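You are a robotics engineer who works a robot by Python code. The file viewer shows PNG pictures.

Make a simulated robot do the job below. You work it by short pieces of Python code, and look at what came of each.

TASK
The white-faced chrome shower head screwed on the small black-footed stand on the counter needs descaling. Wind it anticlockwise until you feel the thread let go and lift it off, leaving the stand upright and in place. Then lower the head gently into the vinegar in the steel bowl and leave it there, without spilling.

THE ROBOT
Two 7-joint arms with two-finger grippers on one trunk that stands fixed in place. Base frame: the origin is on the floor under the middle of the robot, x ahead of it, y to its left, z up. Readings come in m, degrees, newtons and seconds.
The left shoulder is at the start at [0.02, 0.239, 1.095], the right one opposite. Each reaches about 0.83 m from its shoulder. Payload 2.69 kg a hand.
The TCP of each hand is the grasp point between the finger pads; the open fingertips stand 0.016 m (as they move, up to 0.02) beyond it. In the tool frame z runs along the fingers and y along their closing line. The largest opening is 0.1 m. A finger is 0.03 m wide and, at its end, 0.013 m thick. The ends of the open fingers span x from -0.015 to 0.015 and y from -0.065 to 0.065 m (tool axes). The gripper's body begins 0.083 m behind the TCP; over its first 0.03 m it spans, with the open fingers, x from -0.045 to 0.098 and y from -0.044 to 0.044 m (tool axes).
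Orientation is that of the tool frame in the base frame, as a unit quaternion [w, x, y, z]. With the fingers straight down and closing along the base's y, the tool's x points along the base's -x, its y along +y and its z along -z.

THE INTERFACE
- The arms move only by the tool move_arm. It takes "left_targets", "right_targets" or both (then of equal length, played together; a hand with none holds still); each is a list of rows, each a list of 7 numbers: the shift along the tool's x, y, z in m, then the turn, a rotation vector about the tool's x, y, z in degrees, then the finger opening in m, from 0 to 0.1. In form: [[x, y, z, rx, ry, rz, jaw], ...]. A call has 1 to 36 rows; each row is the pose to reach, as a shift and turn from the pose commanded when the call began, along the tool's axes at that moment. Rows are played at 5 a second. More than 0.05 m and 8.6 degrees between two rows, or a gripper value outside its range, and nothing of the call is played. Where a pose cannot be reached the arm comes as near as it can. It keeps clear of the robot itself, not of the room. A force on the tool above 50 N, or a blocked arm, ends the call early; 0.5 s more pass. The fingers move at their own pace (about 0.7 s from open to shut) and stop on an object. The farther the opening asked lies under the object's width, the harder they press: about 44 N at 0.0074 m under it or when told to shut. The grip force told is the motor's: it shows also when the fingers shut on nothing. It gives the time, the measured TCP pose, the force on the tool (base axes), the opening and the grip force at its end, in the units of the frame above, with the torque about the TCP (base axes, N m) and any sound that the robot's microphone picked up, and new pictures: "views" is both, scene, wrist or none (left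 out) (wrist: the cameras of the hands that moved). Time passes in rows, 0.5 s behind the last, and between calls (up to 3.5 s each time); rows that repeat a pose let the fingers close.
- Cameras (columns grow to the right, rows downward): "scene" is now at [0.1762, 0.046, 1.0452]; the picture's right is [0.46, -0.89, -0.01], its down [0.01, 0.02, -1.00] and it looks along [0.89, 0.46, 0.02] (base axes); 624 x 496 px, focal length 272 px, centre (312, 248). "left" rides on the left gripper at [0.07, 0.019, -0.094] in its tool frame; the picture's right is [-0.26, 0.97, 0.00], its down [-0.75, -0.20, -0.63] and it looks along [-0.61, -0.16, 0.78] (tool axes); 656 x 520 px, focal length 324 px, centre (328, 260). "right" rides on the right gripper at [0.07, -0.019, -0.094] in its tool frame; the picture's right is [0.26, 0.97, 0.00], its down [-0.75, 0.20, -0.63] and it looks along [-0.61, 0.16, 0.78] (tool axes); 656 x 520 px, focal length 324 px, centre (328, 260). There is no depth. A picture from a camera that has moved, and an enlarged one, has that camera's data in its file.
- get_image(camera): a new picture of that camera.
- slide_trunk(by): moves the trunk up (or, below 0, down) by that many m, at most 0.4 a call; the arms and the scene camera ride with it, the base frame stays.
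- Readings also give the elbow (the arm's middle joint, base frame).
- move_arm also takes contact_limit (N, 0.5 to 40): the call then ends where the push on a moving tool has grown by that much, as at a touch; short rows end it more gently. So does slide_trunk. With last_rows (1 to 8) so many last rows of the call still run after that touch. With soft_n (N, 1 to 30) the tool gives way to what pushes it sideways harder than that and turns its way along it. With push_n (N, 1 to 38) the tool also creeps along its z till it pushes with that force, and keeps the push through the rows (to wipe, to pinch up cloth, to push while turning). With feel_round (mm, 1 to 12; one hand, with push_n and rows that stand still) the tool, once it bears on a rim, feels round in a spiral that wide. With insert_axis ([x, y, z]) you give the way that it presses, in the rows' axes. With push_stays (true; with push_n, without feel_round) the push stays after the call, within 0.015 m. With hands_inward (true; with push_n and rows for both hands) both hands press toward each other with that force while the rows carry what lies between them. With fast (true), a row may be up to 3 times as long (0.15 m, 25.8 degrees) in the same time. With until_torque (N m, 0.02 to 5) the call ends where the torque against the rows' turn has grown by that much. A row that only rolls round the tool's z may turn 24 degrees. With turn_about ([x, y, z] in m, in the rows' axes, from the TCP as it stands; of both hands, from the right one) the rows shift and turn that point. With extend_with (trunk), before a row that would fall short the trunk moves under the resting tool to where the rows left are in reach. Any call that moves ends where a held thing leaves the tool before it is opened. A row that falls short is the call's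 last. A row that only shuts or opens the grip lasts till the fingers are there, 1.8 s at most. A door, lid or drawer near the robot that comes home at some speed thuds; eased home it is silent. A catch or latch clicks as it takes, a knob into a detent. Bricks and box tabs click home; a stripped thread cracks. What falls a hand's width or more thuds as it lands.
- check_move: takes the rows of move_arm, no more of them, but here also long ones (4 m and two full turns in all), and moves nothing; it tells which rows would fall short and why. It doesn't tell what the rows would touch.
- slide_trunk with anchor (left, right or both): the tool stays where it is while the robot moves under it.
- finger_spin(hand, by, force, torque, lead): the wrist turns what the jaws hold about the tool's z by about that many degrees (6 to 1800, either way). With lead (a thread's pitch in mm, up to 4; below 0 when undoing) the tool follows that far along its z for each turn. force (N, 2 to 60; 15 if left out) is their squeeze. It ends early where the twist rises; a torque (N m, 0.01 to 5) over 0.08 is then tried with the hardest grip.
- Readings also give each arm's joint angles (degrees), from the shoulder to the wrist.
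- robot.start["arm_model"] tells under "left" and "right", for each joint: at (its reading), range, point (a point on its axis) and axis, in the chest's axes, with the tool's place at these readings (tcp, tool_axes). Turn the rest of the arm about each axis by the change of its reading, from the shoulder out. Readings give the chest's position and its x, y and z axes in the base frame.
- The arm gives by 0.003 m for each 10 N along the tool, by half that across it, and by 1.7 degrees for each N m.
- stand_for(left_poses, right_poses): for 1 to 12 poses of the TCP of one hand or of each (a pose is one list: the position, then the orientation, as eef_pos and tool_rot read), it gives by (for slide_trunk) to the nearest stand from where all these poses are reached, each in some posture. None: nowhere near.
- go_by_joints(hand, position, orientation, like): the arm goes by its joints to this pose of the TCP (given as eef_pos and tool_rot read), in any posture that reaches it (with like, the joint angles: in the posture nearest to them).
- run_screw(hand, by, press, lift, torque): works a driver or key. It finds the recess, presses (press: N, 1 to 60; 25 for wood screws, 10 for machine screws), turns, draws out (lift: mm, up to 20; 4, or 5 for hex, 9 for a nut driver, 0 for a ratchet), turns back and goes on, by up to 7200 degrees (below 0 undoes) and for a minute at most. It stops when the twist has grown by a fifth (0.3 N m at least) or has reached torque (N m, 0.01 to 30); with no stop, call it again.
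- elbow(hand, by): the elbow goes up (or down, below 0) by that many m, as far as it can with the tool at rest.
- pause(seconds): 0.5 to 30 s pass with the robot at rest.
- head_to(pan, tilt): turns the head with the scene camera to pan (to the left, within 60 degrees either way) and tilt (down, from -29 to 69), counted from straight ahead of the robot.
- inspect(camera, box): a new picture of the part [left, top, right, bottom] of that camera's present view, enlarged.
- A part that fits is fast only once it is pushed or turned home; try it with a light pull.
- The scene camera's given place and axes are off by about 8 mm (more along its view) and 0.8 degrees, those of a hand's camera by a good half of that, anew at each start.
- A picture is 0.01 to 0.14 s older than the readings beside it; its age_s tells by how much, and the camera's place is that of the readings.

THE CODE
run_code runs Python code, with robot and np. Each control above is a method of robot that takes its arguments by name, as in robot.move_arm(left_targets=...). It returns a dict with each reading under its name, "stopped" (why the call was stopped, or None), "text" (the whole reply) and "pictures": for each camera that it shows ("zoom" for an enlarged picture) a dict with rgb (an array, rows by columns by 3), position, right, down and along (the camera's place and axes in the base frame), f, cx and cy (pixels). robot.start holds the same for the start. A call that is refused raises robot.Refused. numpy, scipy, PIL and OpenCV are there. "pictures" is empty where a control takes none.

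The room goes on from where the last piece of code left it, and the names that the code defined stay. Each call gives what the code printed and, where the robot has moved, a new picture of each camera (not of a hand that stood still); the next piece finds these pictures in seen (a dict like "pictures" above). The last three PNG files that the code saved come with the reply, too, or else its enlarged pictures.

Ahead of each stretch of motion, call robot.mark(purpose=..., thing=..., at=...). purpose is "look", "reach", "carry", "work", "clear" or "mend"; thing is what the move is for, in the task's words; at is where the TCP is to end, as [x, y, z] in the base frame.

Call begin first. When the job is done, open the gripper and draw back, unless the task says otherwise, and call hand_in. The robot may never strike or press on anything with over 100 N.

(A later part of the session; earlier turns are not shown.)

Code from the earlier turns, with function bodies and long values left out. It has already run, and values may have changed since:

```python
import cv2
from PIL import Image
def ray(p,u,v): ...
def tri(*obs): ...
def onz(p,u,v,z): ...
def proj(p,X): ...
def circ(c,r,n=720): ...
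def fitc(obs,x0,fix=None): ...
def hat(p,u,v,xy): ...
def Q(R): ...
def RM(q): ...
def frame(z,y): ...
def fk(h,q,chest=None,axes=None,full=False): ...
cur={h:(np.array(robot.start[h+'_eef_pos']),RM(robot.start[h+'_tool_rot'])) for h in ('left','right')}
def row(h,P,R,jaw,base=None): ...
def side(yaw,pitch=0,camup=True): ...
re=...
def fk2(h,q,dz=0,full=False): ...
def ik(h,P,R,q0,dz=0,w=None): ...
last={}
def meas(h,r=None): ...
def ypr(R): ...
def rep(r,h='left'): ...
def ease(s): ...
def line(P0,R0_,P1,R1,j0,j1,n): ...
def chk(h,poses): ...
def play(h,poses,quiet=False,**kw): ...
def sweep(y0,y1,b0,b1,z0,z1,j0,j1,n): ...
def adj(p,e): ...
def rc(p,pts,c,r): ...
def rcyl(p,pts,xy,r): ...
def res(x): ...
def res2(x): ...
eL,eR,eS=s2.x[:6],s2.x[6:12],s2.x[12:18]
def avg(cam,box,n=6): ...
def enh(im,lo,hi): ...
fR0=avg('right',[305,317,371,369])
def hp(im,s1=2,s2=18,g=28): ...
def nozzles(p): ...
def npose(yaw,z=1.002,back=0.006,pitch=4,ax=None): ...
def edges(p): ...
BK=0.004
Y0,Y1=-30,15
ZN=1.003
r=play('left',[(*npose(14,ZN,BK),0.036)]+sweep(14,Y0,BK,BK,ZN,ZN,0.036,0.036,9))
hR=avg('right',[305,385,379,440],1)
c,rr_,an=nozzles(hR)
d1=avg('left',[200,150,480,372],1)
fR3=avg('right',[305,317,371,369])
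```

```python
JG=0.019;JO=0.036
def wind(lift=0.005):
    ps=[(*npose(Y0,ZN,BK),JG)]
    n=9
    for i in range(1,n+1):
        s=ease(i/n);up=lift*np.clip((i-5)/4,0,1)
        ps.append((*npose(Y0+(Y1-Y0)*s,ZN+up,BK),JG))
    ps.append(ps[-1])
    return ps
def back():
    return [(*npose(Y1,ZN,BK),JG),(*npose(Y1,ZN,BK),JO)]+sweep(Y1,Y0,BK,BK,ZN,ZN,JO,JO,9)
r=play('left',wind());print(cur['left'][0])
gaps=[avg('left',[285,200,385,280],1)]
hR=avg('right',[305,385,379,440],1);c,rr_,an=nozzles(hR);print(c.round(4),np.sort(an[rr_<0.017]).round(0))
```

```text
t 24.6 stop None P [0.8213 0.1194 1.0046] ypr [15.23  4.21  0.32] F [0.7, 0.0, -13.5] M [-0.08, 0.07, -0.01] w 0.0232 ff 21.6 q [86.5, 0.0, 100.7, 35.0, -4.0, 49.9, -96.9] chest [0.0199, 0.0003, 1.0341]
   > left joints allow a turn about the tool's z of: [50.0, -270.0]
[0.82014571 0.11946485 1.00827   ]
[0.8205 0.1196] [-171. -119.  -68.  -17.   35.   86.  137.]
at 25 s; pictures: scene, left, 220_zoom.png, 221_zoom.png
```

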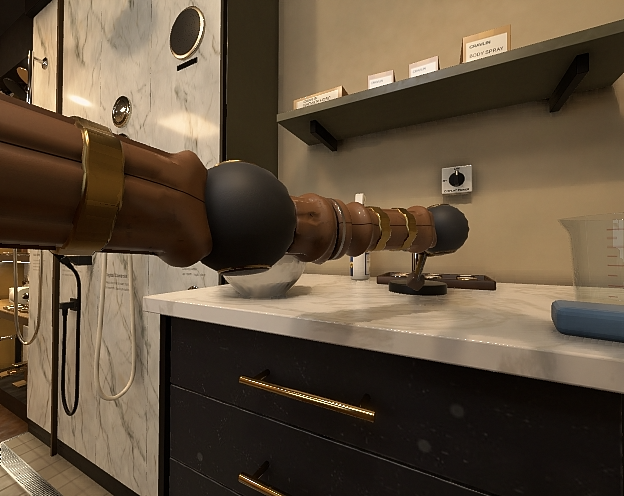

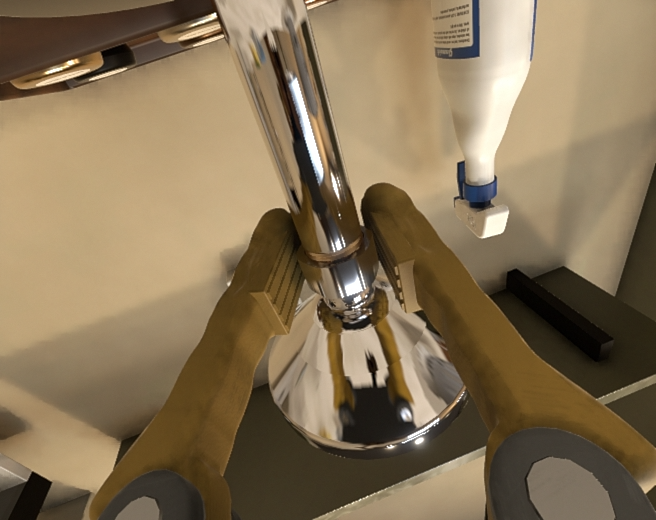

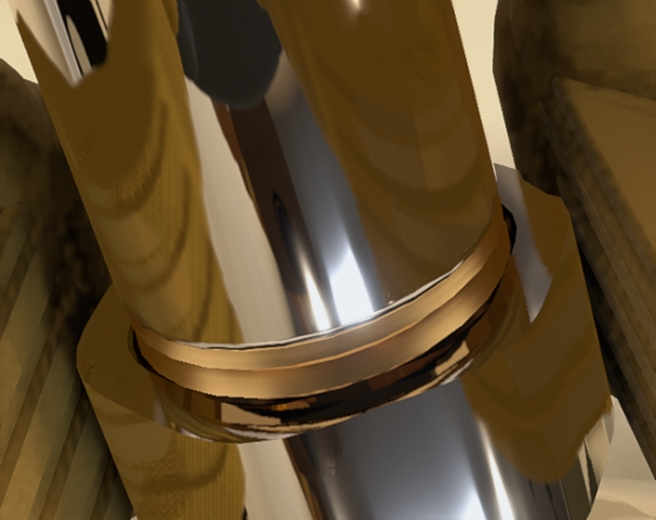

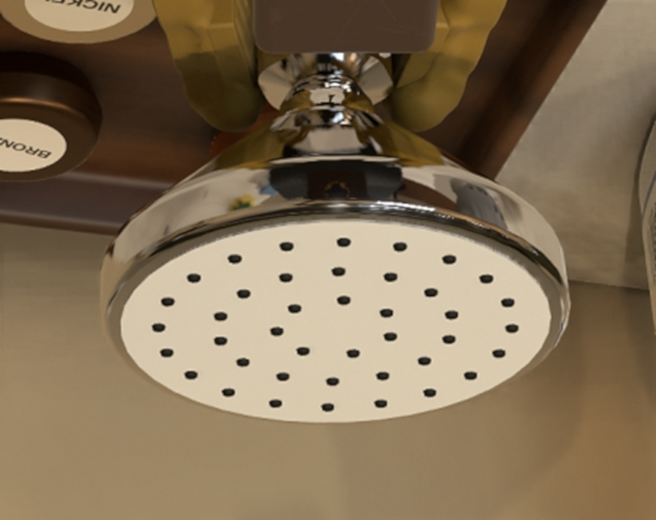

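```python
nstroke=2;LIFT=0.003
def strokes(n):
    global ZN,nstroke,LIFT
    for k in range(n):
        ZN+=0.000225
        r=play('left',back()+wind(LIFT),quiet=True);nstroke+=1
        F=np.array(r['left_wrist_force']);P,R=meas('left')
        hR=avg('right',[305,385,379,440],1)
        try: c,rr_,an=nozzles(hR);ph=round(float(np.degrees(np.angle(np.exp(7j*np.radians(an[rr_<0.017])).mean()))/7),1)
        except Exception: c,ph=np.zeros(2),None
        gaps.append(avg('left',[285,200,385,280],1))
        print(nstroke,'t',r['t'],r['stopped'],'P',P,'dz',round(cur['left'][0][2]-P[2],4),ypr(R),'F',F,'M',r['left_moment'],'w',r['left_gripper_width'],'head',c.round(4),ph,'q3',r['left_joint angles'][2],[l for l in r['text'].split('\n') if 'sound' in l or 'heard' in l or 'click' in l])
        if r['stopped'] or F[2]>-4 or np.hypot(*F[:2])>10 or abs(r['left_gripper_width']-0.0233)>0.002: print('look');return
        LIFT+=float(np.clip((F[2]+7)/6000,-0.001,0.001))
strokes(4)
```

```text
3 t 30.0 None P [0.8186 0.1199 1.0042] dz 0.0023 [15.3   3.96  0.37] F [-4.  -0.8 -3. ] M [-0.11, 0.05, -0.03] w 0.0237 head [0.8209 0.12  ] -23.8 q3 111.9 []
look
at 30 s; pictures: scene, 224_zoom.png, 225_zoom.png
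```

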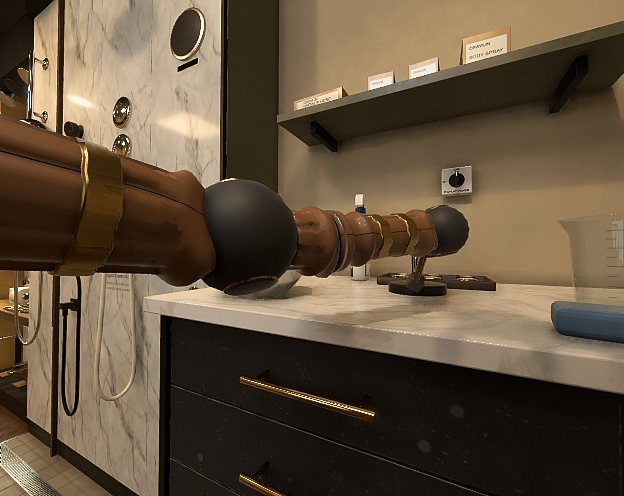

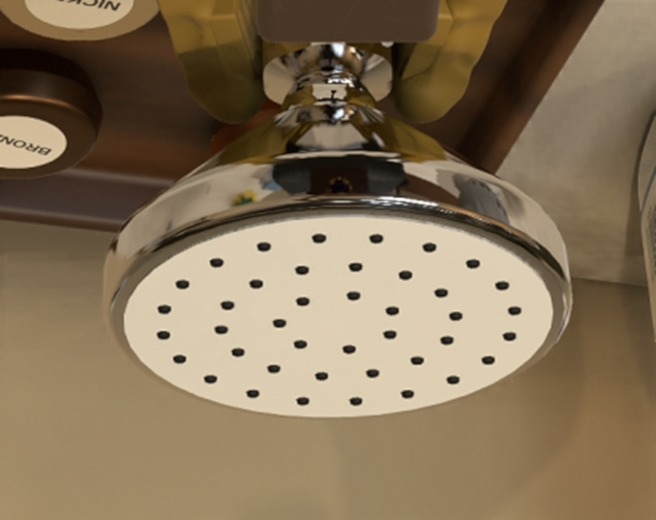

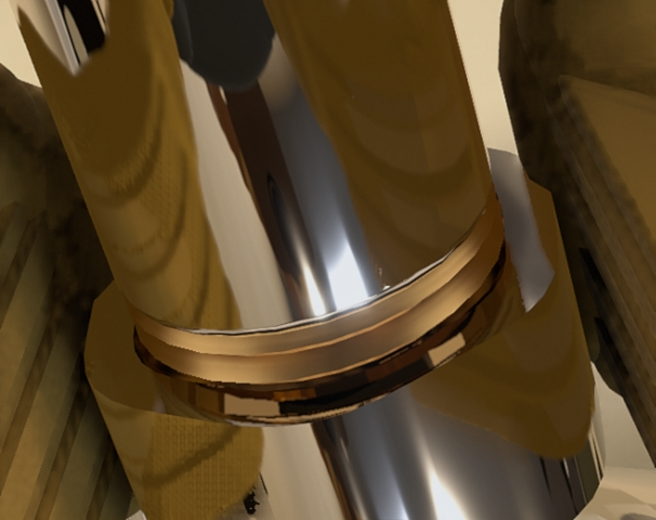

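```python
LIFT=0.0042
def strokes(n):
    global ZN,nstroke,LIFT
    for k in range(n):
        ZN+=0.000225
        r=play('left',back()+wind(LIFT),quiet=True);nstroke+=1
        F=np.array(r['left_wrist_force']);P,R=meas('left')
        hR=avg('right',[305,385,379,440],1)
        try: c,rr_,an=nozzles(hR);ph=round(float(np.degrees(np.angle(np.exp(7j*np.radians(an[rr_<0.017])).mean()))/7),1)
        except Exception: c,ph=np.zeros(2),None
        gaps.append(avg('left',[285,200,385,280],1))
        print(nstroke,'t',r['t'],r['stopped'],'P',P,'dz',round(cur['left'][0][2]-P[2],4),ypr(R),'F',F,'M',r['left_moment'],'w',r['left_gripper_width'],'head',c.round(4),ph,'q',r['left_joint angles'],'elb',r['left_elbow'],[l for l in r['text'].split('\n') if not re.match(r'(t:|left|right_|trunk travel|chest|head pan)',l)])
        if r['stopped'] or F[2]>-4 or np.hypot(*F[:2])>10 or abs(r['left_gripper_width']-0.0233)>0.002 or r['left_joint angles'][2]>135: print('look');return
        LIFT+=float(np.clip((F[2]+8)/10000,-0.0005,0.0005))
strokes(3)
```

```text
4 t 35.8 None P [0.8191 0.1204 1.0046] dz 0.0033 [15.54  4.13  0.32] F [  2.3   0.7 -10. ] M [-0.08, 0.02, -0.02] w 0.023 head [0.8214 0.1212] 20.3 q [80.7, -1.6, 120.1, 36.1, -18.1, 49.5, -105.1] elb [0.3387, 0.2017, 0.9973] []
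5 t 42.4 None P [0.8189 0.1203 1.0042] dz 0.0037 [15.22  4.29  0.33] F [ -1.1   1.  -10.1] M [-0.02, 0.16, 0.02] w 0.0234 head [0.8223 0.1205] 13.4 q [93.3, 0.5, 78.6, 36.2, 12.1, 50.0, -87.6] elb [0.3427, 0.2134, 1.0469] []
6 t 47.8 None P [0.8192 0.1203 1.0045] dz 0.0035 [15.21  4.31  0.17] F [-1.7  2.3 -6.7] M [-0.06, 0.02, -0.01] w 0.0234 head [0.8214 0.1211] 7.7 q [93.5, 0.0, 77.4, 35.3, 12.9, 49.6, -87.0] elb [0.3414, 0.2091, 1.0484] []
at 48 s; pictures: scene, 232_zoom.png, 234_zoom.png, 235_zoom.png
```

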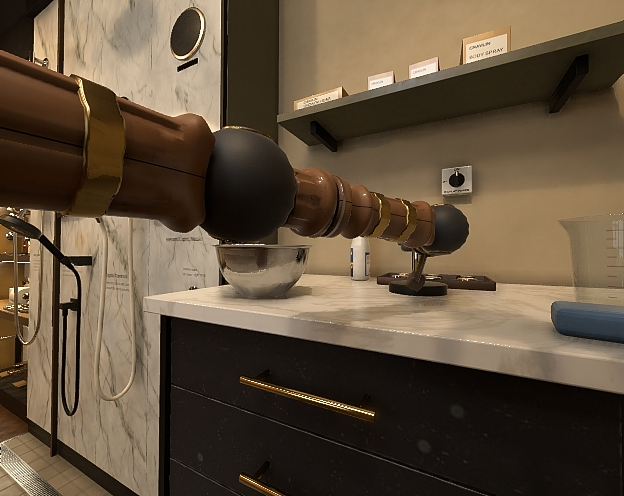

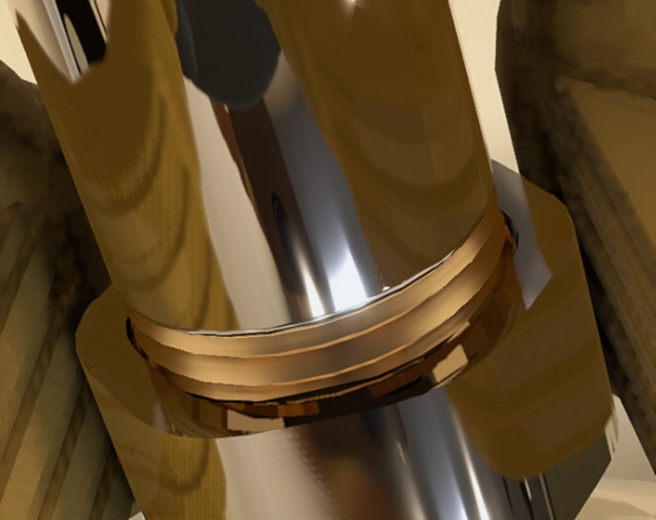

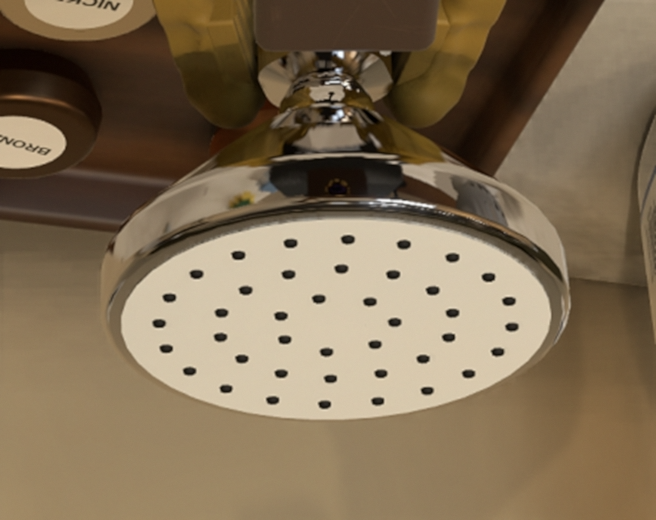

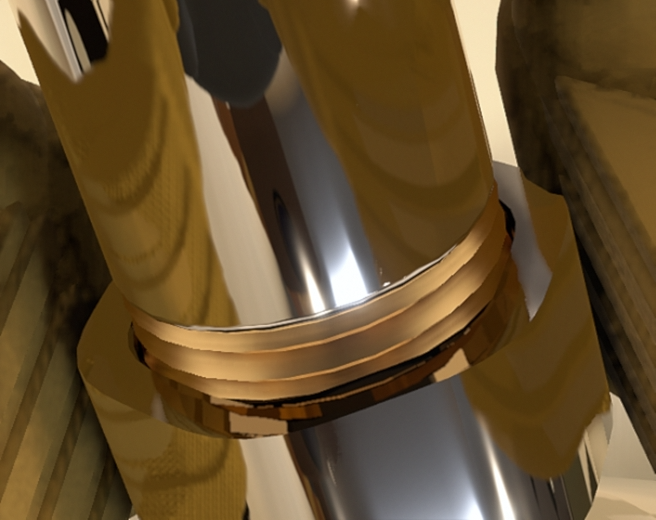

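```python
strokes(6)
```

```text
7 t 53.4 None P [0.822  0.1197 1.0052] dz 0.0031 [15.38  4.45  0.35] F [  0.5   0.7 -16.2] M [-0.1, 0.12, 0.02] w 0.0237 head [0.8243 0.1207] 1.1 q [94.6, -0.3, 74.6, 35.1, 15.4, 49.4, -86.3] elb [0.3429, 0.2082, 1.0508] []
8 t 58.9 None P [0.8189 0.1186 1.006 ] dz 0.002 [15.15  4.26  0.56] F [-1.1  0.5 -9.9] M [-0.15, -0.03, -0.01] w 0.0258 head [0.8257 0.1196] -1.6 q [94.9, -0.4, 73.2, 35.5, 16.0, 49.6, -85.7] elb [0.3395, 0.2076, 1.0515] []
look
at 59 s; pictures: scene, left, 239_zoom.png, 241_zoom.png, 242_zoom.png
```

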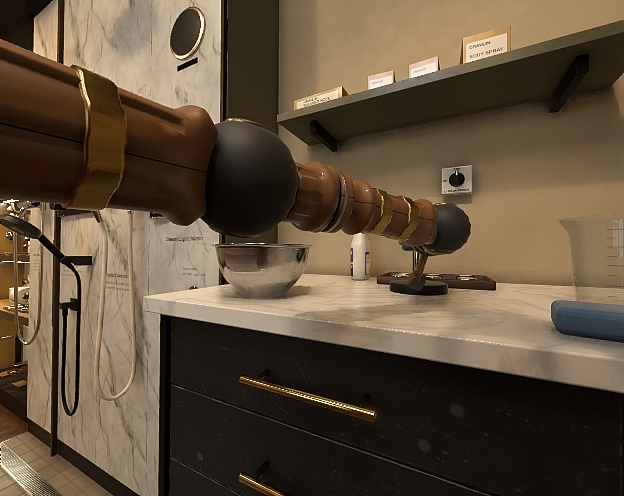

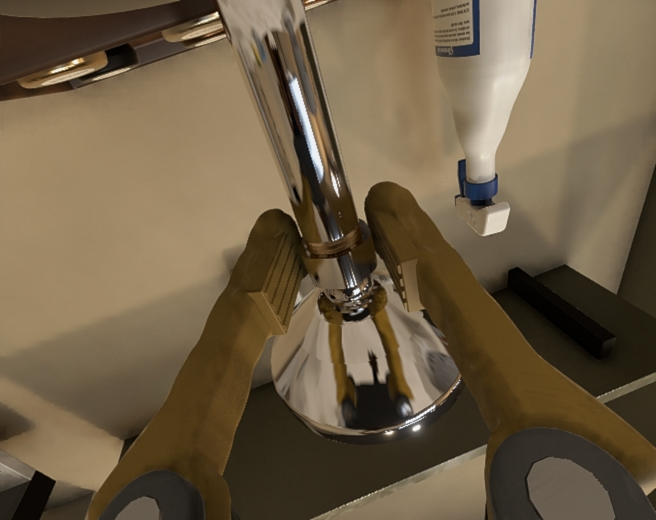

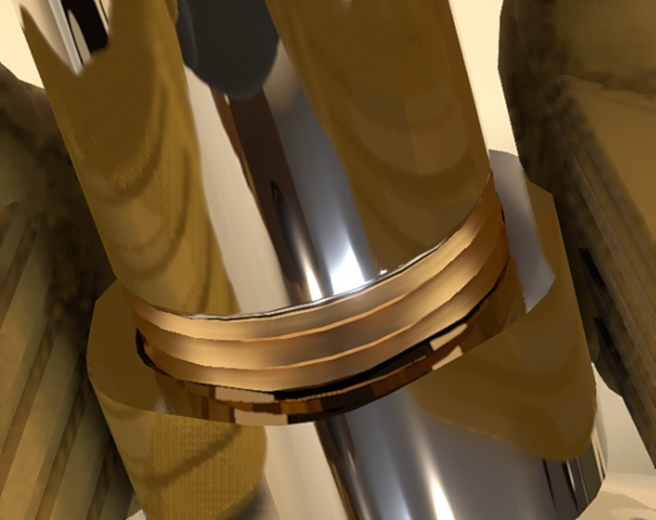

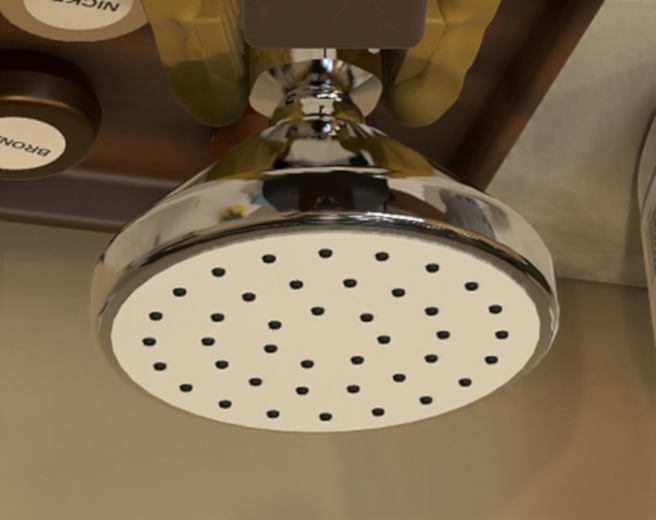

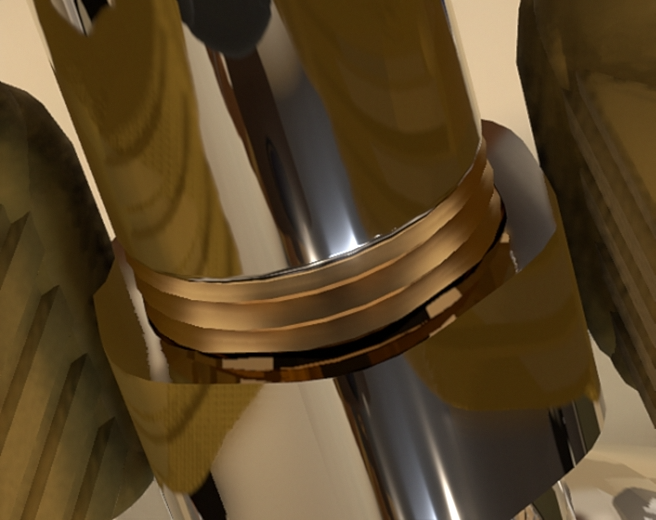

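```python
CN=np.array([0.8196,0.120]);AXN=np.array([0.824,0.1205])
def headpos():
    hR=avg('right',[305,385,379,440],1);c,rr_,an=nozzles(hR)
    o=adj(hR,eR)['position'];k=(o[2]-1.062-nstroke*0.000225)/(o[2]-1.062)
    return o[:2]+(c-o[:2])*k,round(float(np.degrees(np.angle(np.exp(7j*np.radians(an[rr_<0.017])).mean()))/7),1),len(rr_)
def cycle(axg,lift):
    ps=[(*npose(Y1,ZN,BK,ax=AXN),JG),(*npose(Y1,ZN,BK,ax=AXN),JO)];n=9
    for i in range(1,n+1):
        s=ease(i/n);ps.append((*npose(Y1+(Y0-Y1)*s,ZN,BK,ax=AXN+(axg-AXN)*s),JO))
    ps.append((*npose(Y0,ZN,BK,ax=axg),JG))
    for i in range(1,n+1):
        s=ease(i/n);up=lift*np.clip((i-5)/4,0,1)
        ps.append((*npose(Y0+(Y1-Y0)*s,ZN+up,BK,ax=axg+(AXN-axg)*s),JG))
    ps.append(ps[-1]);return ps
def strokes(n):
    global ZN,nstroke,LIFT
    c,ph,nn=headpos()
    for k in range(n):
        ZN+=0.000225
        axg=AXN+np.clip(0.8*(c-CN),-0.004,0.004)
        r=play('left',cycle(axg,LIFT),quiet=True);nstroke+=1
        F=np.array(r['left_wrist_force']);P,R=meas('left')
        c,ph,nn=headpos()
        gaps.append(avg('left',[285,200,385,280],1))
        print(nstroke,'t',r['t'],r['stopped'],'P',P,'dz',round(cur['left'][0][2]-P[2],4),'F',F,'M',r['left_moment'],'w',r['left_gripper_width'],'head',c.round(4),ph,'q3',r['left_joint angles'][2],[l for l in r['text'].split('\n') if not re.match(r'(t:|left|right_|trunk travel|chest|head pan)',l)])
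        if r['stopped'] or nn!=41 or F[2]>-4 or np.hypot(*F[:2])>10 or abs(r['left_gripper_width']-0.0240)>0.0025 or r['left_joint angles'][2]>135 or np.linalg.norm(c-CN)>0.006: print('look');return
        LIFT+=float(np.clip((F[2]+8)/10000,-0.0005,0.0005))
print(LIFT,headpos())
strokes(4)
```

```text
0.00342 (array([0.82199998, 0.11846788]), -1.6, 41)
9 t 64.5 None P [0.8202 0.1179 1.0065] dz 0.0018 F [  0.5   1.9 -10.6] M [-0.02, 0.17, -0.04] w 0.024 head [0.8239 0.1197] -9.5 q3 70.3 []
10 t 70.5 None P [0.8207 0.1218 1.0053] dz 0.0029 F [-0.4  2.9 -9.6] M [-0.1, 0.05, 0.0] w 0.0222 head [0.821  0.1211] -17.3 q3 61.1 []
11 t 75.9 None P [0.8198 0.1192 1.0055] dz 0.0028 F [ -1.8   1.2 -11.3] M [-0.08, 0.09, 0.01] w 0.0233 head [0.8223 0.1193] -24.2 q3 47.7 []
12 t 81.2 None P [0.8203 0.1186 1.0065] dz 0.0017 F [-1.   1.9 -8.9] M [-0.12, 0.13, 0.02] w 0.0233 head [0.8205 0.121 ] 6.5 q3 38.4 []
at 81 s; pictures: scene, left, 254_zoom.png, 256_zoom.png, 257_zoom.png
```

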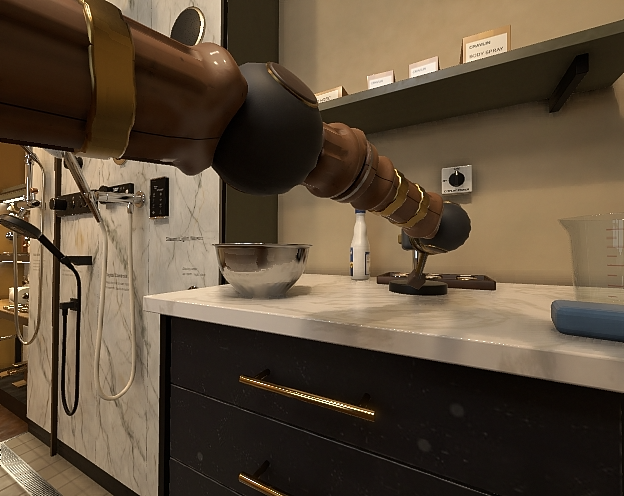

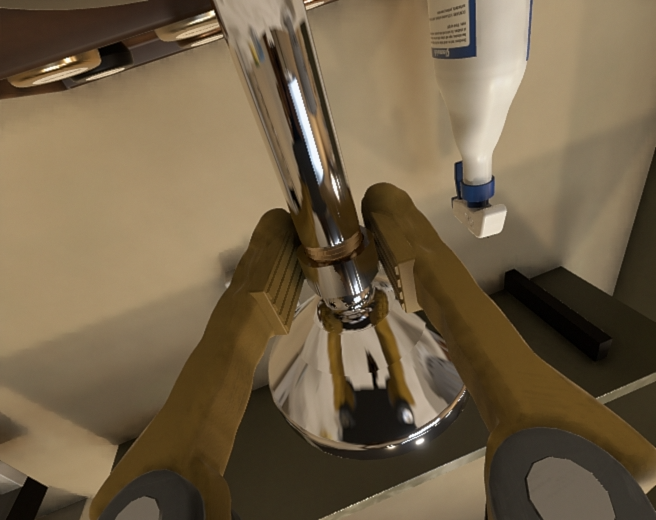

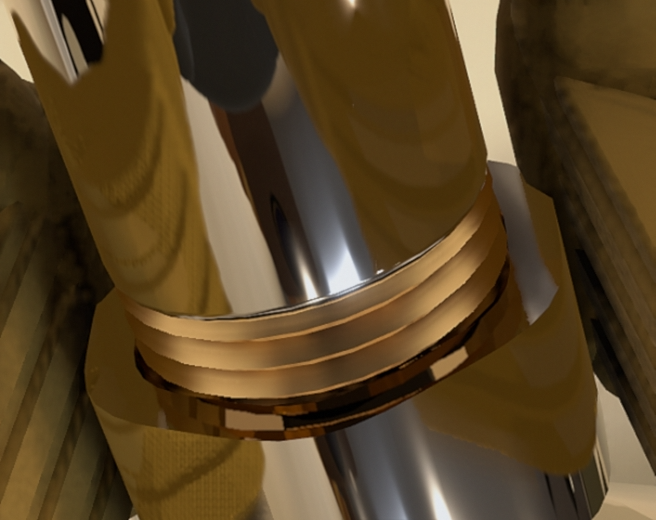

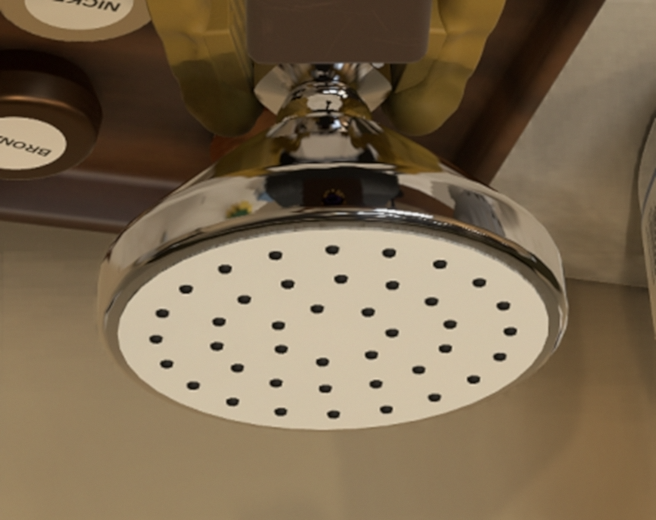

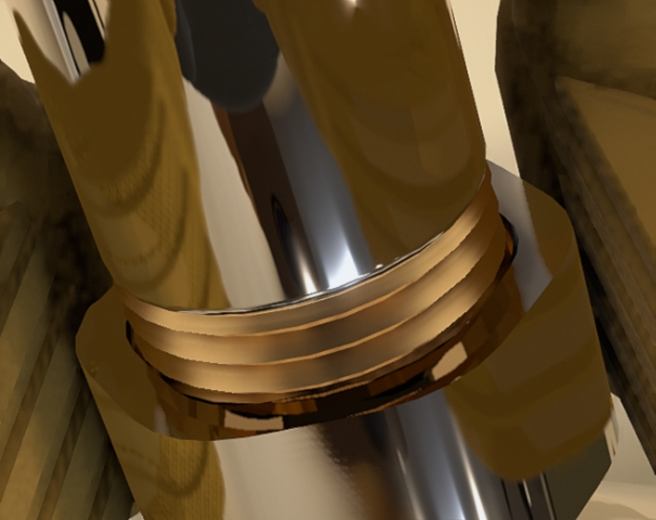

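```python
strokes(4)
```

```text
code20:10: RuntimeWarning: Mean of empty slice.
  X=np.array([onz(adj(p,eR),u,v,1.062)[:2] for (u,v),a in zip(ce[1:],st[1:,4]) if a>8]);c=X.mean(0);Y=X-c
numpy/_core/_methods.py:144: RuntimeWarning: invalid value encountered in scalar divide
  ret = ret.dtype.type(ret / rcount)
Traceback (most recent call last):
  File "code31", line 1, in <module>
    strokes(4)
    ~~~~~~~^^^
  File "code30", line 24, in strokes
    c,ph,nn=headpos()
            ~~~~~~~^^
  File "code30", line 4, in headpos
    hR=avg('right',[305,385,379,440],1);c,rr_,an=nozzles(hR)
                                                 ~~~~~~~^^^^
  File "code20", line 11, in nozzles
    return c,np.hypot(*Y.T),np.degrees(np.arctan2(Y[:,1],Y[:,0]))
             ~~~~~~~~^^^^^^
TypeError: hypot() takes from 2 to 3 positional arguments but 0 were given
at 87 s; pictures: scene, 259_zoom.png, 261_zoom.png
```

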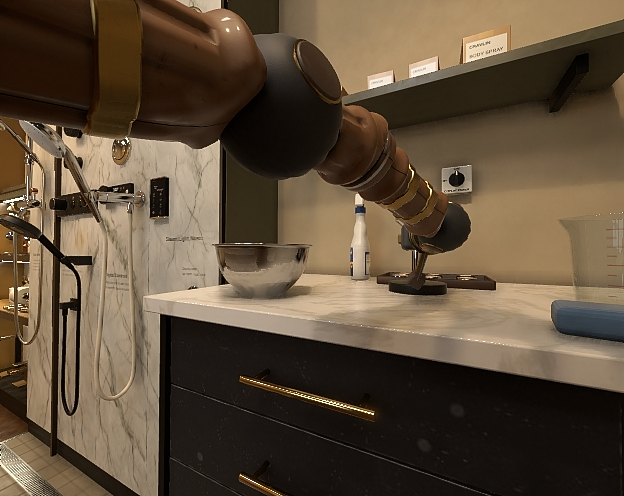

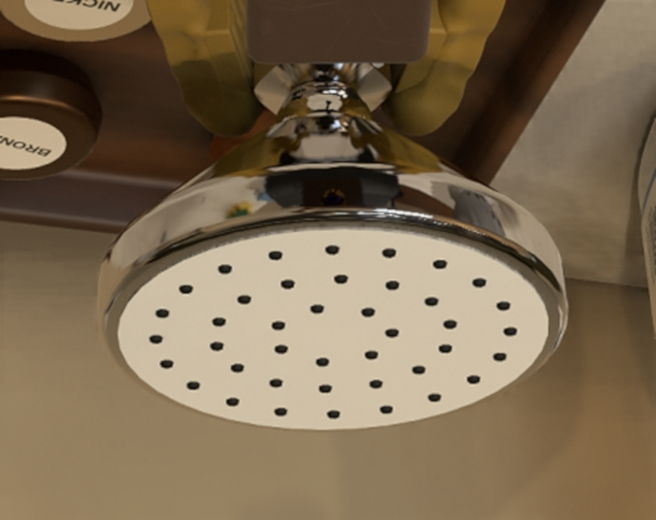

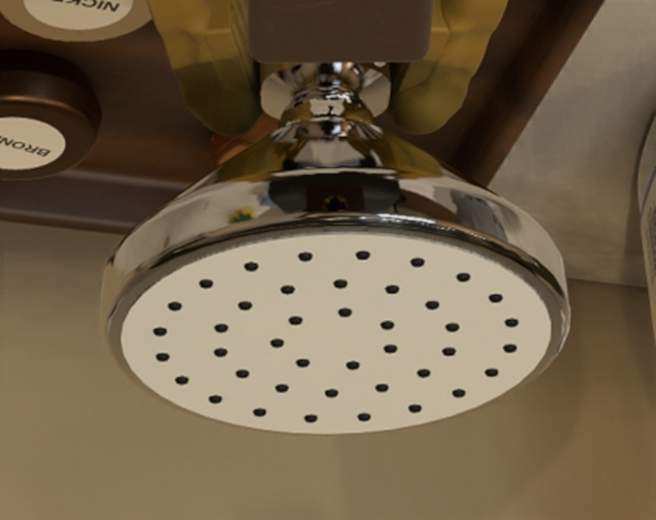

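```python
def nozzles(p):
    g=p['rgb'].mean(2);w=np.percentile(g,92)
    m=(g>0.85*w).astype(np.uint8);n,lab,st,ce=cv2.connectedComponentsWithStats(m);i=1+st[1:,4].argmax()
    cs,_=cv2.findContours((lab==i).astype(np.uint8),cv2.RETR_EXTERNAL,cv2.CHAIN_APPROX_NONE);full=np.zeros_like(m);cv2.drawContours(full,cs,-1,1,-1)
    n,lab,st,ce=cv2.connectedComponentsWithStats(((full==1)&(g<0.62*w)).astype(np.uint8))
    X=np.array([onz(adj(p,eR),u,v,1.062)[:2] for (u,v),a in zip(ce[1:],st[1:,4]) if a>8]);c=X.mean(0);Y=X-c
    return c,np.hypot(*Y.T),np.degrees(np.arctan2(Y[:,1],Y[:,0]))
rep(last['r']);print(nstroke,cur['left'][0],headpos());gaps.append(avg('left',[285,200,385,280],1))
```

```text
t 87.3 stop None P [0.8199 0.119  1.0063] ypr [16.03  4.53  0.39] F [-1.4, 1.2, -9.2] M [-0.12, 0.1, -0.01] w 0.0241 ff 24.9 q [106.1, -11.5, 20.2, 34.1, 57.4, 39.3, -67.5] chest [0.0199, 0.0003, 1.0334]
   > left joints allow a turn about the tool's z of: [90.0, -260.0]
13 [0.82014571 0.11946485 1.008325  ] (array([0.8215487 , 0.12197138]), -17.6, 41)
at 87 s; pictures: 263_zoom.png, 264_zoom.png
```

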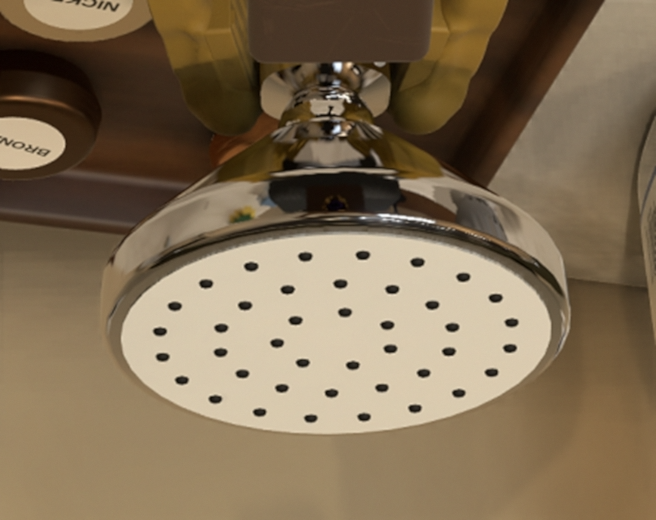

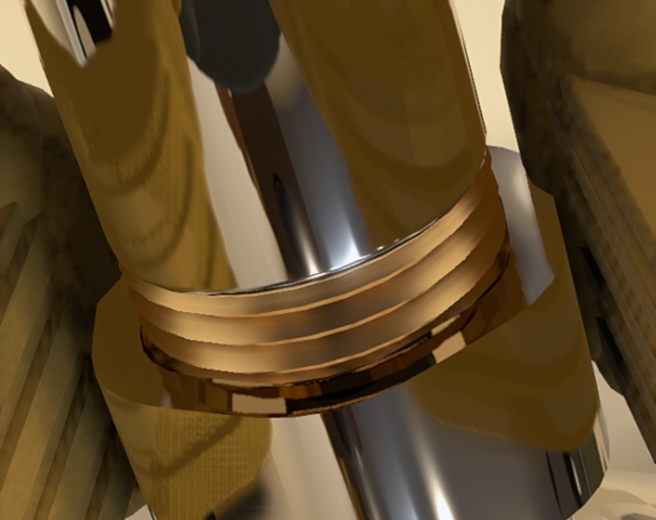

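```python
JO=0.040
def strokes(n):
    global ZN,nstroke,LIFT
    c,ph,nn=headpos()
    for k in range(n):
        ZN+=0.000225
        axg=AXN+np.clip(0.7*(c-CN),-0.004,0.004)
        ps=cycle(axg,LIFT)
        if last['r']['left_joint angles'][2]<50:
            r=play('left',ps[:2],quiet=True);ps=ps[2:]
            r=robot.elbow(hand='left',by=round(1.02-r['left_elbow'][2],3));last['r']=r;rep(r)
            if np.linalg.norm(meas('left')[0]-cur['left'][0])>0.005 or r['stopped']: print('look (open)');return
        r=play('left',ps,quiet=True);nstroke+=1
        F=np.array(r['left_wrist_force']);P,R=meas('left')
        print(nstroke,'t',r['t'],r['stopped'],'P',P,'dz',round(cur['left'][0][2]-P[2],4),ypr(R),'F',F,'M',r['left_moment'],'w',r['left_gripper_width'],'q3',r['left_joint angles'][2],[l for l in r['text'].split('\n') if not re.match(r'(t:|left|right_|trunk travel|chest|head pan)',l)],end=' ')
        p0=ph;c,ph,nn=headpos();print('head',c.round(4),'gain',round((ph-p0-15)%(360/7)+15,1))
        gaps.append(avg('left',[285,200,385,280],1))
        if r['stopped'] or nn!=41 or F[2]>-4 or np.hypot(*F[:2])>10 or abs(r['left_gripper_width']-0.0240)>0.0025 or r['left_joint angles'][2]>135 or np.linalg.norm(c-CN)>0.006: print('look');return
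        LIFT+=float(np.clip((F[2]+8)/10000,-0.0005,0.0005))
strokes(3)
```

```text
t 91.4 stop None P [0.8187 0.1196 1.008 ] ypr [15.38  3.78  0.43] F [0.0, 0.6, -0.2] M [0.01, 0.01, -0.01] w 0.0403 ff 0.0 q [81.1, -1.9, 120.0, 35.5, -18.1, 49.3, -105.2] chest [0.0184, -0.0007, 1.0334]
   > left hand out of reach, approached as far as the arm can: row 1
14 t 97.0 None P [0.8199 0.12   1.0073] dz 0.0013 [15.46  4.24  0.08] F [ 6.3 -0.4 -4.6] M [-0.29, -0.09, 0.02] w 0.0245 q3 121.6 [] head [0.8208 0.123 ] gain 46.2
15 t 103.1 None P [0.8194 0.1223 1.0061] dz 0.003 [15.63  4.2   0.41] F [-0.7  1.8 -6.2] M [-0.07, -0.03, -0.04] w 0.0235 q3 123.5 [] head [0.8218 0.1231] gain 46.2
16 t 109.2 None P [0.8206 0.124  1.0073] dz 0.0022 [15.86  4.07  0.16] F [ 4.4  2.1 -4.2] M [-0.19, -0.09, -0.03] w 0.0228 q3 121.2 [] head [0.8187 0.1227] gain 47.8
at 109 s; pictures: scene, left, 273_zoom.png, 275_zoom.png, 276_zoom.png
```

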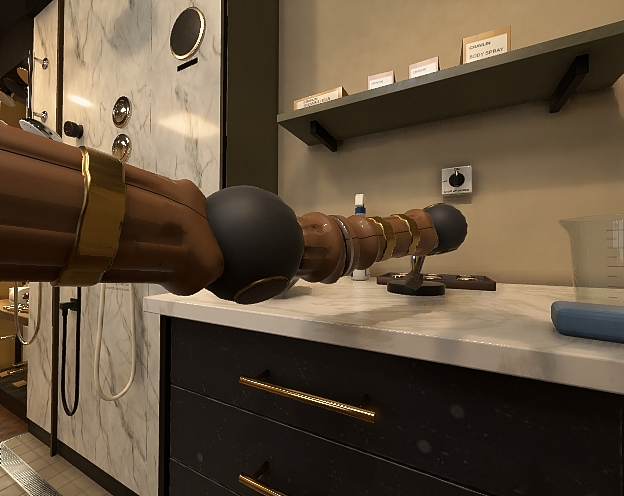

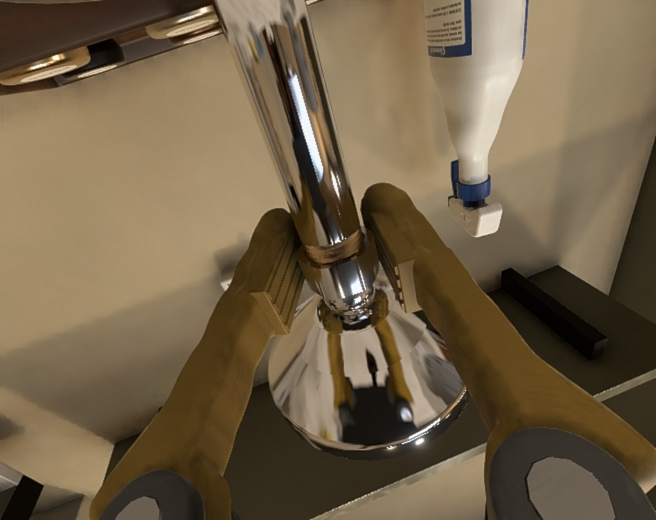

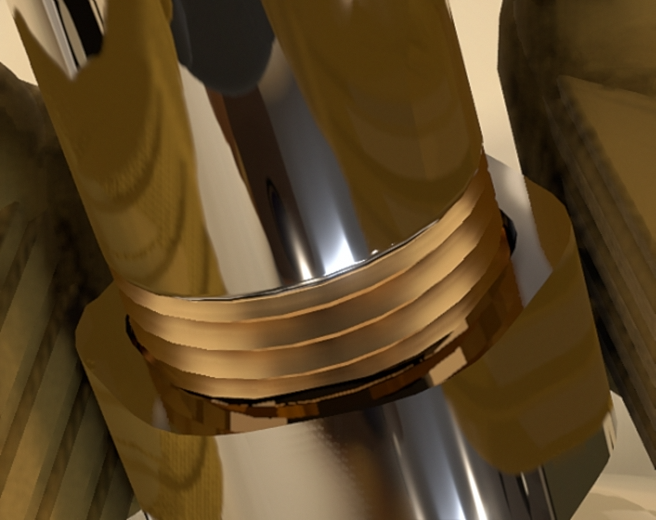

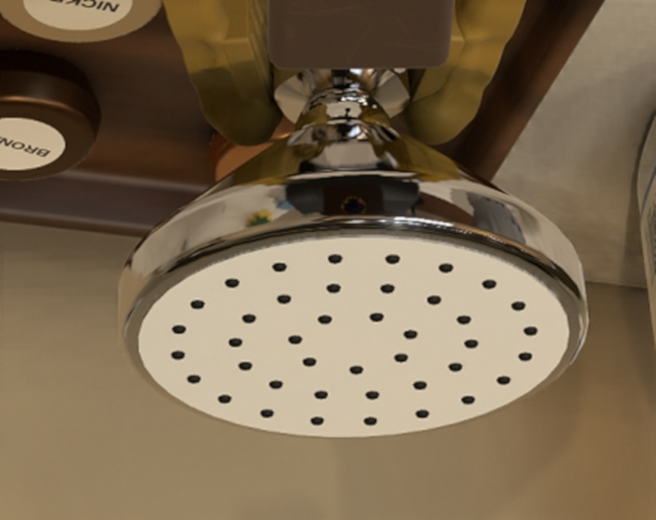

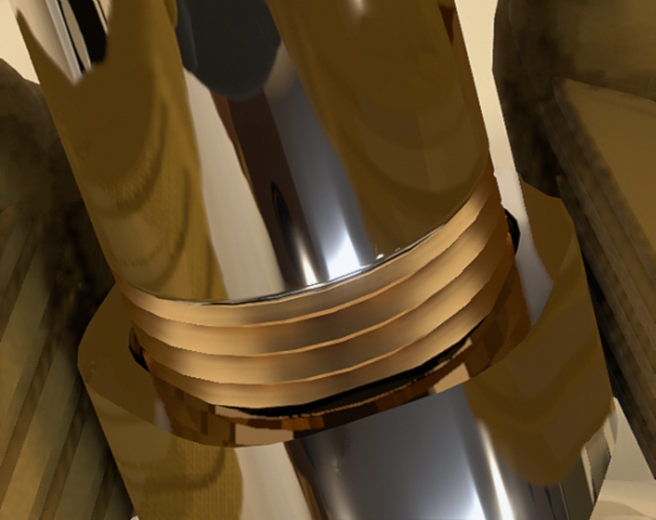

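```python
cur['left']=(cur['left'][0]+np.array([0,0.0015,0]),cur['left'][1]);LIFT+=0.0004
strokes(4)
```

```text
17 t 115.2 None P [0.8195 0.1207 1.0087] dz 0.0018 [15.72  4.    0.63] F [ 0.5  2.5 -7.2] M [0.13, 0.14, -0.02] w 0.0232 q3 120.7 [] head [0.817 0.119] gain 45.1
18 t 121.3 None P [0.8176 0.1182 1.0078] dz 0.003 [15.37  3.99  0.13] F [-3.1 -0.4 -7.9] M [-0.3, -0.04, -0.04] w 0.0239 q3 119.3 [] head [0.8185 0.1183] gain 51.9
19 t 127.3 None P [0.8191 0.1184 1.0063] dz 0.0048 [15.29  3.98  0.21] F [-1.1 -0.1 -9.2] M [-0.03, 0.04, -0.07] w 0.022 q3 120.8 [] head [0.821  0.1198] gain 44.8
20 t 133.4 None P [0.821  0.1229 1.0076] dz 0.0036 [15.63  4.2   0.41] F [ 1.1  2.6 -8.6] M [-0.08, -0.02, 0.03] w 0.0209 q3 123.0 [] head [0.8201 0.1221] gain 42.4
look
at 133 s; pictures: scene, left, 287_zoom.png, 289_zoom.png, 290_zoom.png
```

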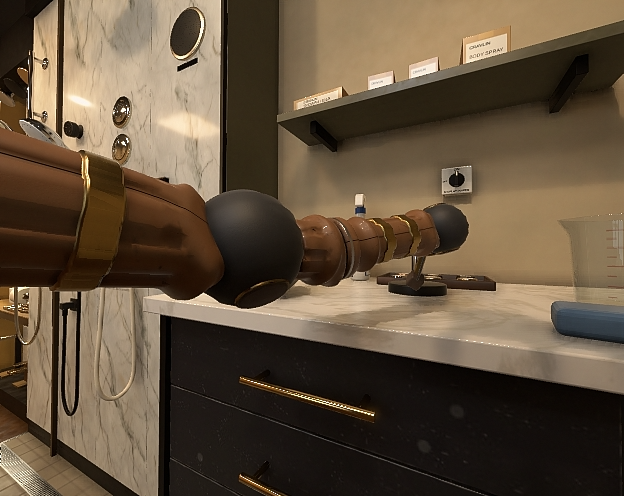

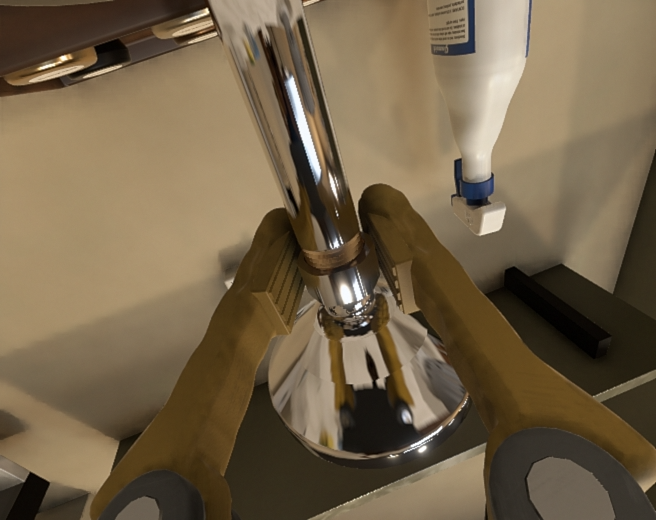

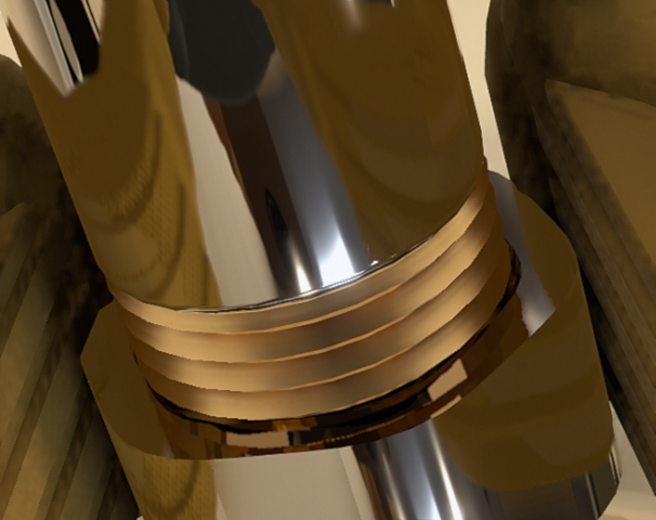

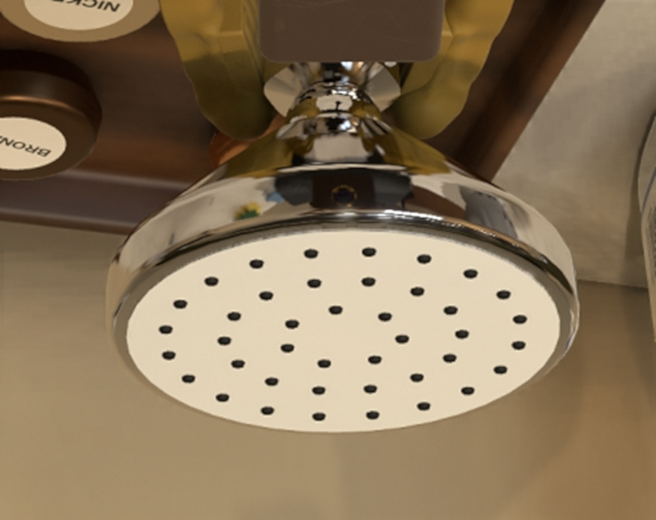

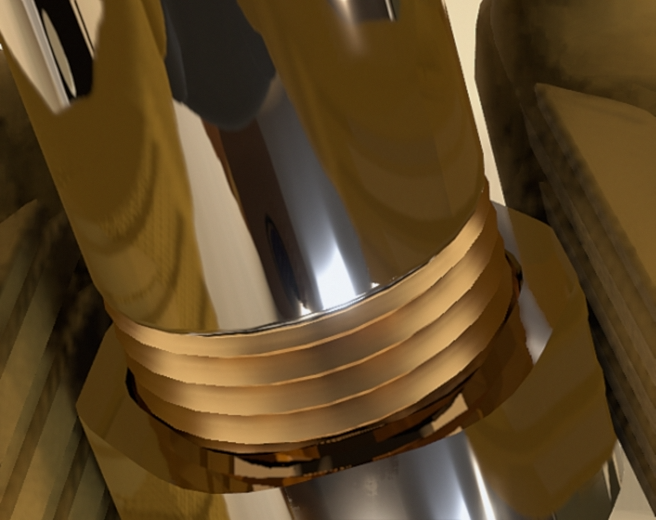

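```python
CN=np.array([0.8208,0.120])
def strokes(n):
    global ZN,nstroke,LIFT
    c,ph,nn=headpos()
    for k in range(n):
        ZN+=0.000225
        axg=AXN+np.clip(0.7*(c-CN),-0.004,0.004)
        ps=cycle(axg,LIFT)
        r=play('left',ps,quiet=True);nstroke+=1
        F=np.array(r['left_wrist_force']);P,R=meas('left')
        print(nstroke,'t',r['t'],r['stopped'],'P',P,'dz',round(cur['left'][0][2]-P[2],4),ypr(R),'F',F,'M',r['left_moment'],'w',r['left_gripper_width'],'q3',r['left_joint angles'][2],[l for l in r['text'].split('\n') if not re.match(r'(t:|left|right_|trunk travel|chest|head pan)',l)],end=' ')
        p0=ph;c,ph,nn=headpos();print('head',c.round(4),'gain',round((ph-p0-15)%(360/7)+15,1))
        gaps.append(avg('left',[285,200,385,280],1))
        if r['stopped'] or nn!=41 or F[2]>-4 or np.hypot(*F[:2])>10 or abs(r['left_gripper_width']-0.0235)>0.003 or not 45<r['left_joint angles'][2]<135 or np.linalg.norm(c-CN)>0.006: print('look');return
        LIFT+=float(np.clip((F[2]+8)/10000,-0.0005,0.0005))
strokes(4)
```

```text
21 t 139.3 None P [0.8183 0.1212 1.0075] dz 0.0039 [15.55  4.37  0.35] F [ 2.3  1.8 -5. ] M [-0.08, 0.0, -0.04] w 0.0213 q3 121.4 [] head [0.8202 0.1231] gain 45.3
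22 t 145.5 None P [0.8199 0.1224 1.0089] dz 0.003 [15.54  4.23  0.17] F [ 3.1  2.5 -8.4] M [-0.09, -0.01, 0.03] w 0.0219 q3 123.6 [] head [0.8204 0.124 ] gain 44.9
23 t 151.5 None P [0.8198 0.1223 1.0091] dz 0.003 [15.54  3.94  0.46] F [ 2.6  1.3 -9.6] M [-0.01, -0.04, 0.07] w 0.0219 q3 121.4 [] head [0.8212 0.1231] gain 44.1
24 t 157.6 None P [0.819  0.1219 1.009 ] dz 0.0032 [15.95  4.32  0.11] F [-1.2  3.3 -7.9] M [-0.17, -0.12, 0.01] w 0.0224 q3 120.3 [] head [0.8202 0.1231] gain 45.1
at 158 s; pictures: scene, left, 301_zoom.png, 303_zoom.png, 304_zoom.png
```

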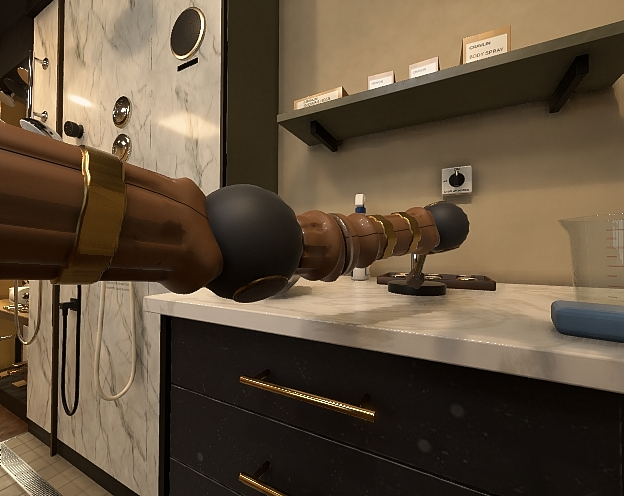

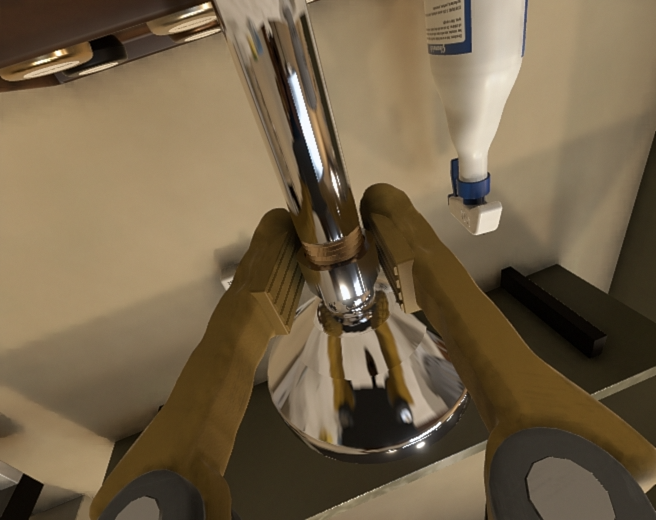

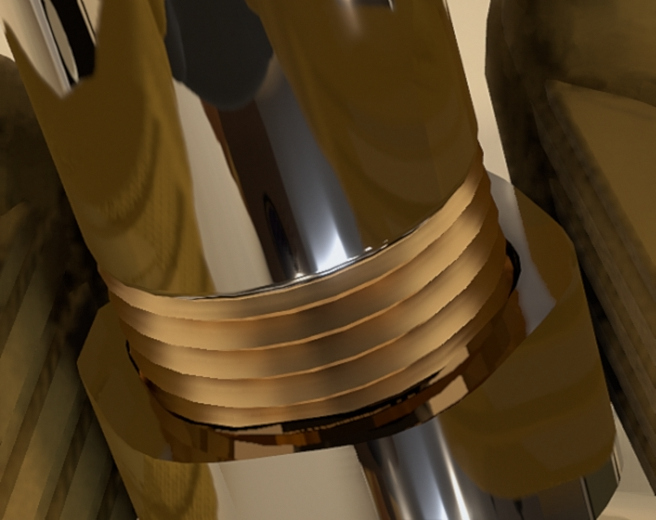

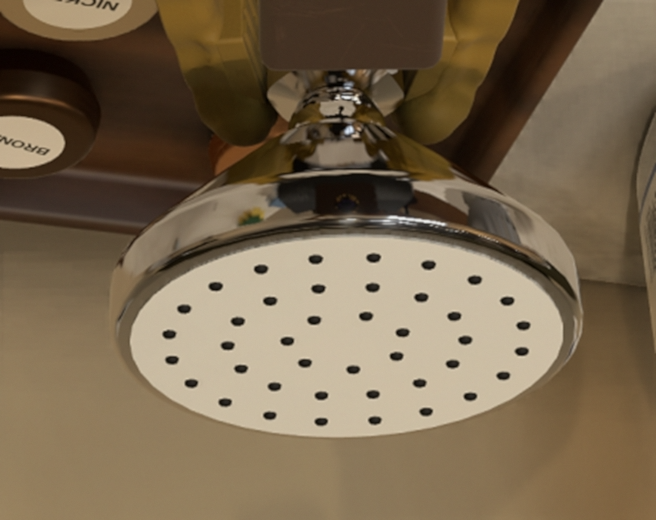

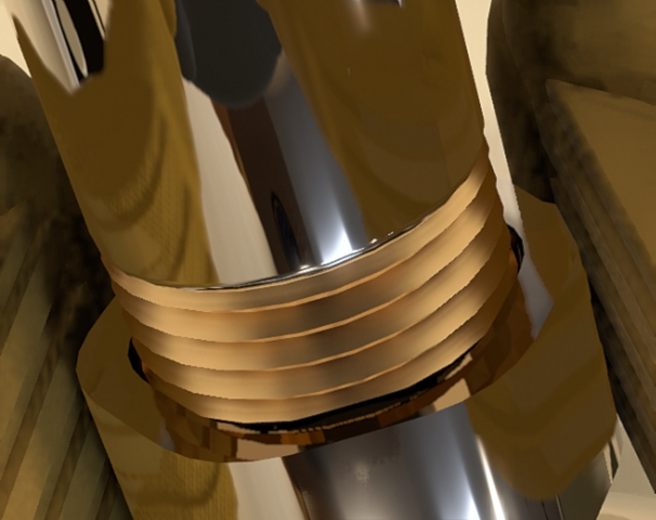

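```python
cur['left']=(cur['left'][0]+np.array([0,0.001,0]),cur['left'][1]);JG=0.018
strokes(5)
```

```text
25 t 163.9 None P [0.8202 0.1192 1.0087] dz 0.0037 [15.55  3.89  0.28] F [ 4.8  1.5 -6.1] M [-0.1, -0.05, 0.06] w 0.0208 q3 119.8 [] head [0.8174 0.121 ] gain 44.9
26 t 170.0 None P [0.8187 0.1193 1.0092] dz 0.0036 [15.62  3.79  0.36] F [-0.4  1.7 -8.3] M [-0.13, -0.04, -0.03] w 0.0214 q3 122.3 [] head [0.8186 0.1174] gain 41.6
27 t 176.2 None P [0.8198 0.1185 1.0091] dz 0.0039 [15.29  3.82  0.19] F [ -0.3   0.4 -11.6] M [-0.1, 0.0, 0.0] w 0.0205 q3 122.5 [] head [0.8145 0.1157] gain 47.5
look
at 176 s; pictures: scene, left, 312_zoom.png, 314_zoom.png, 315_zoom.png
```

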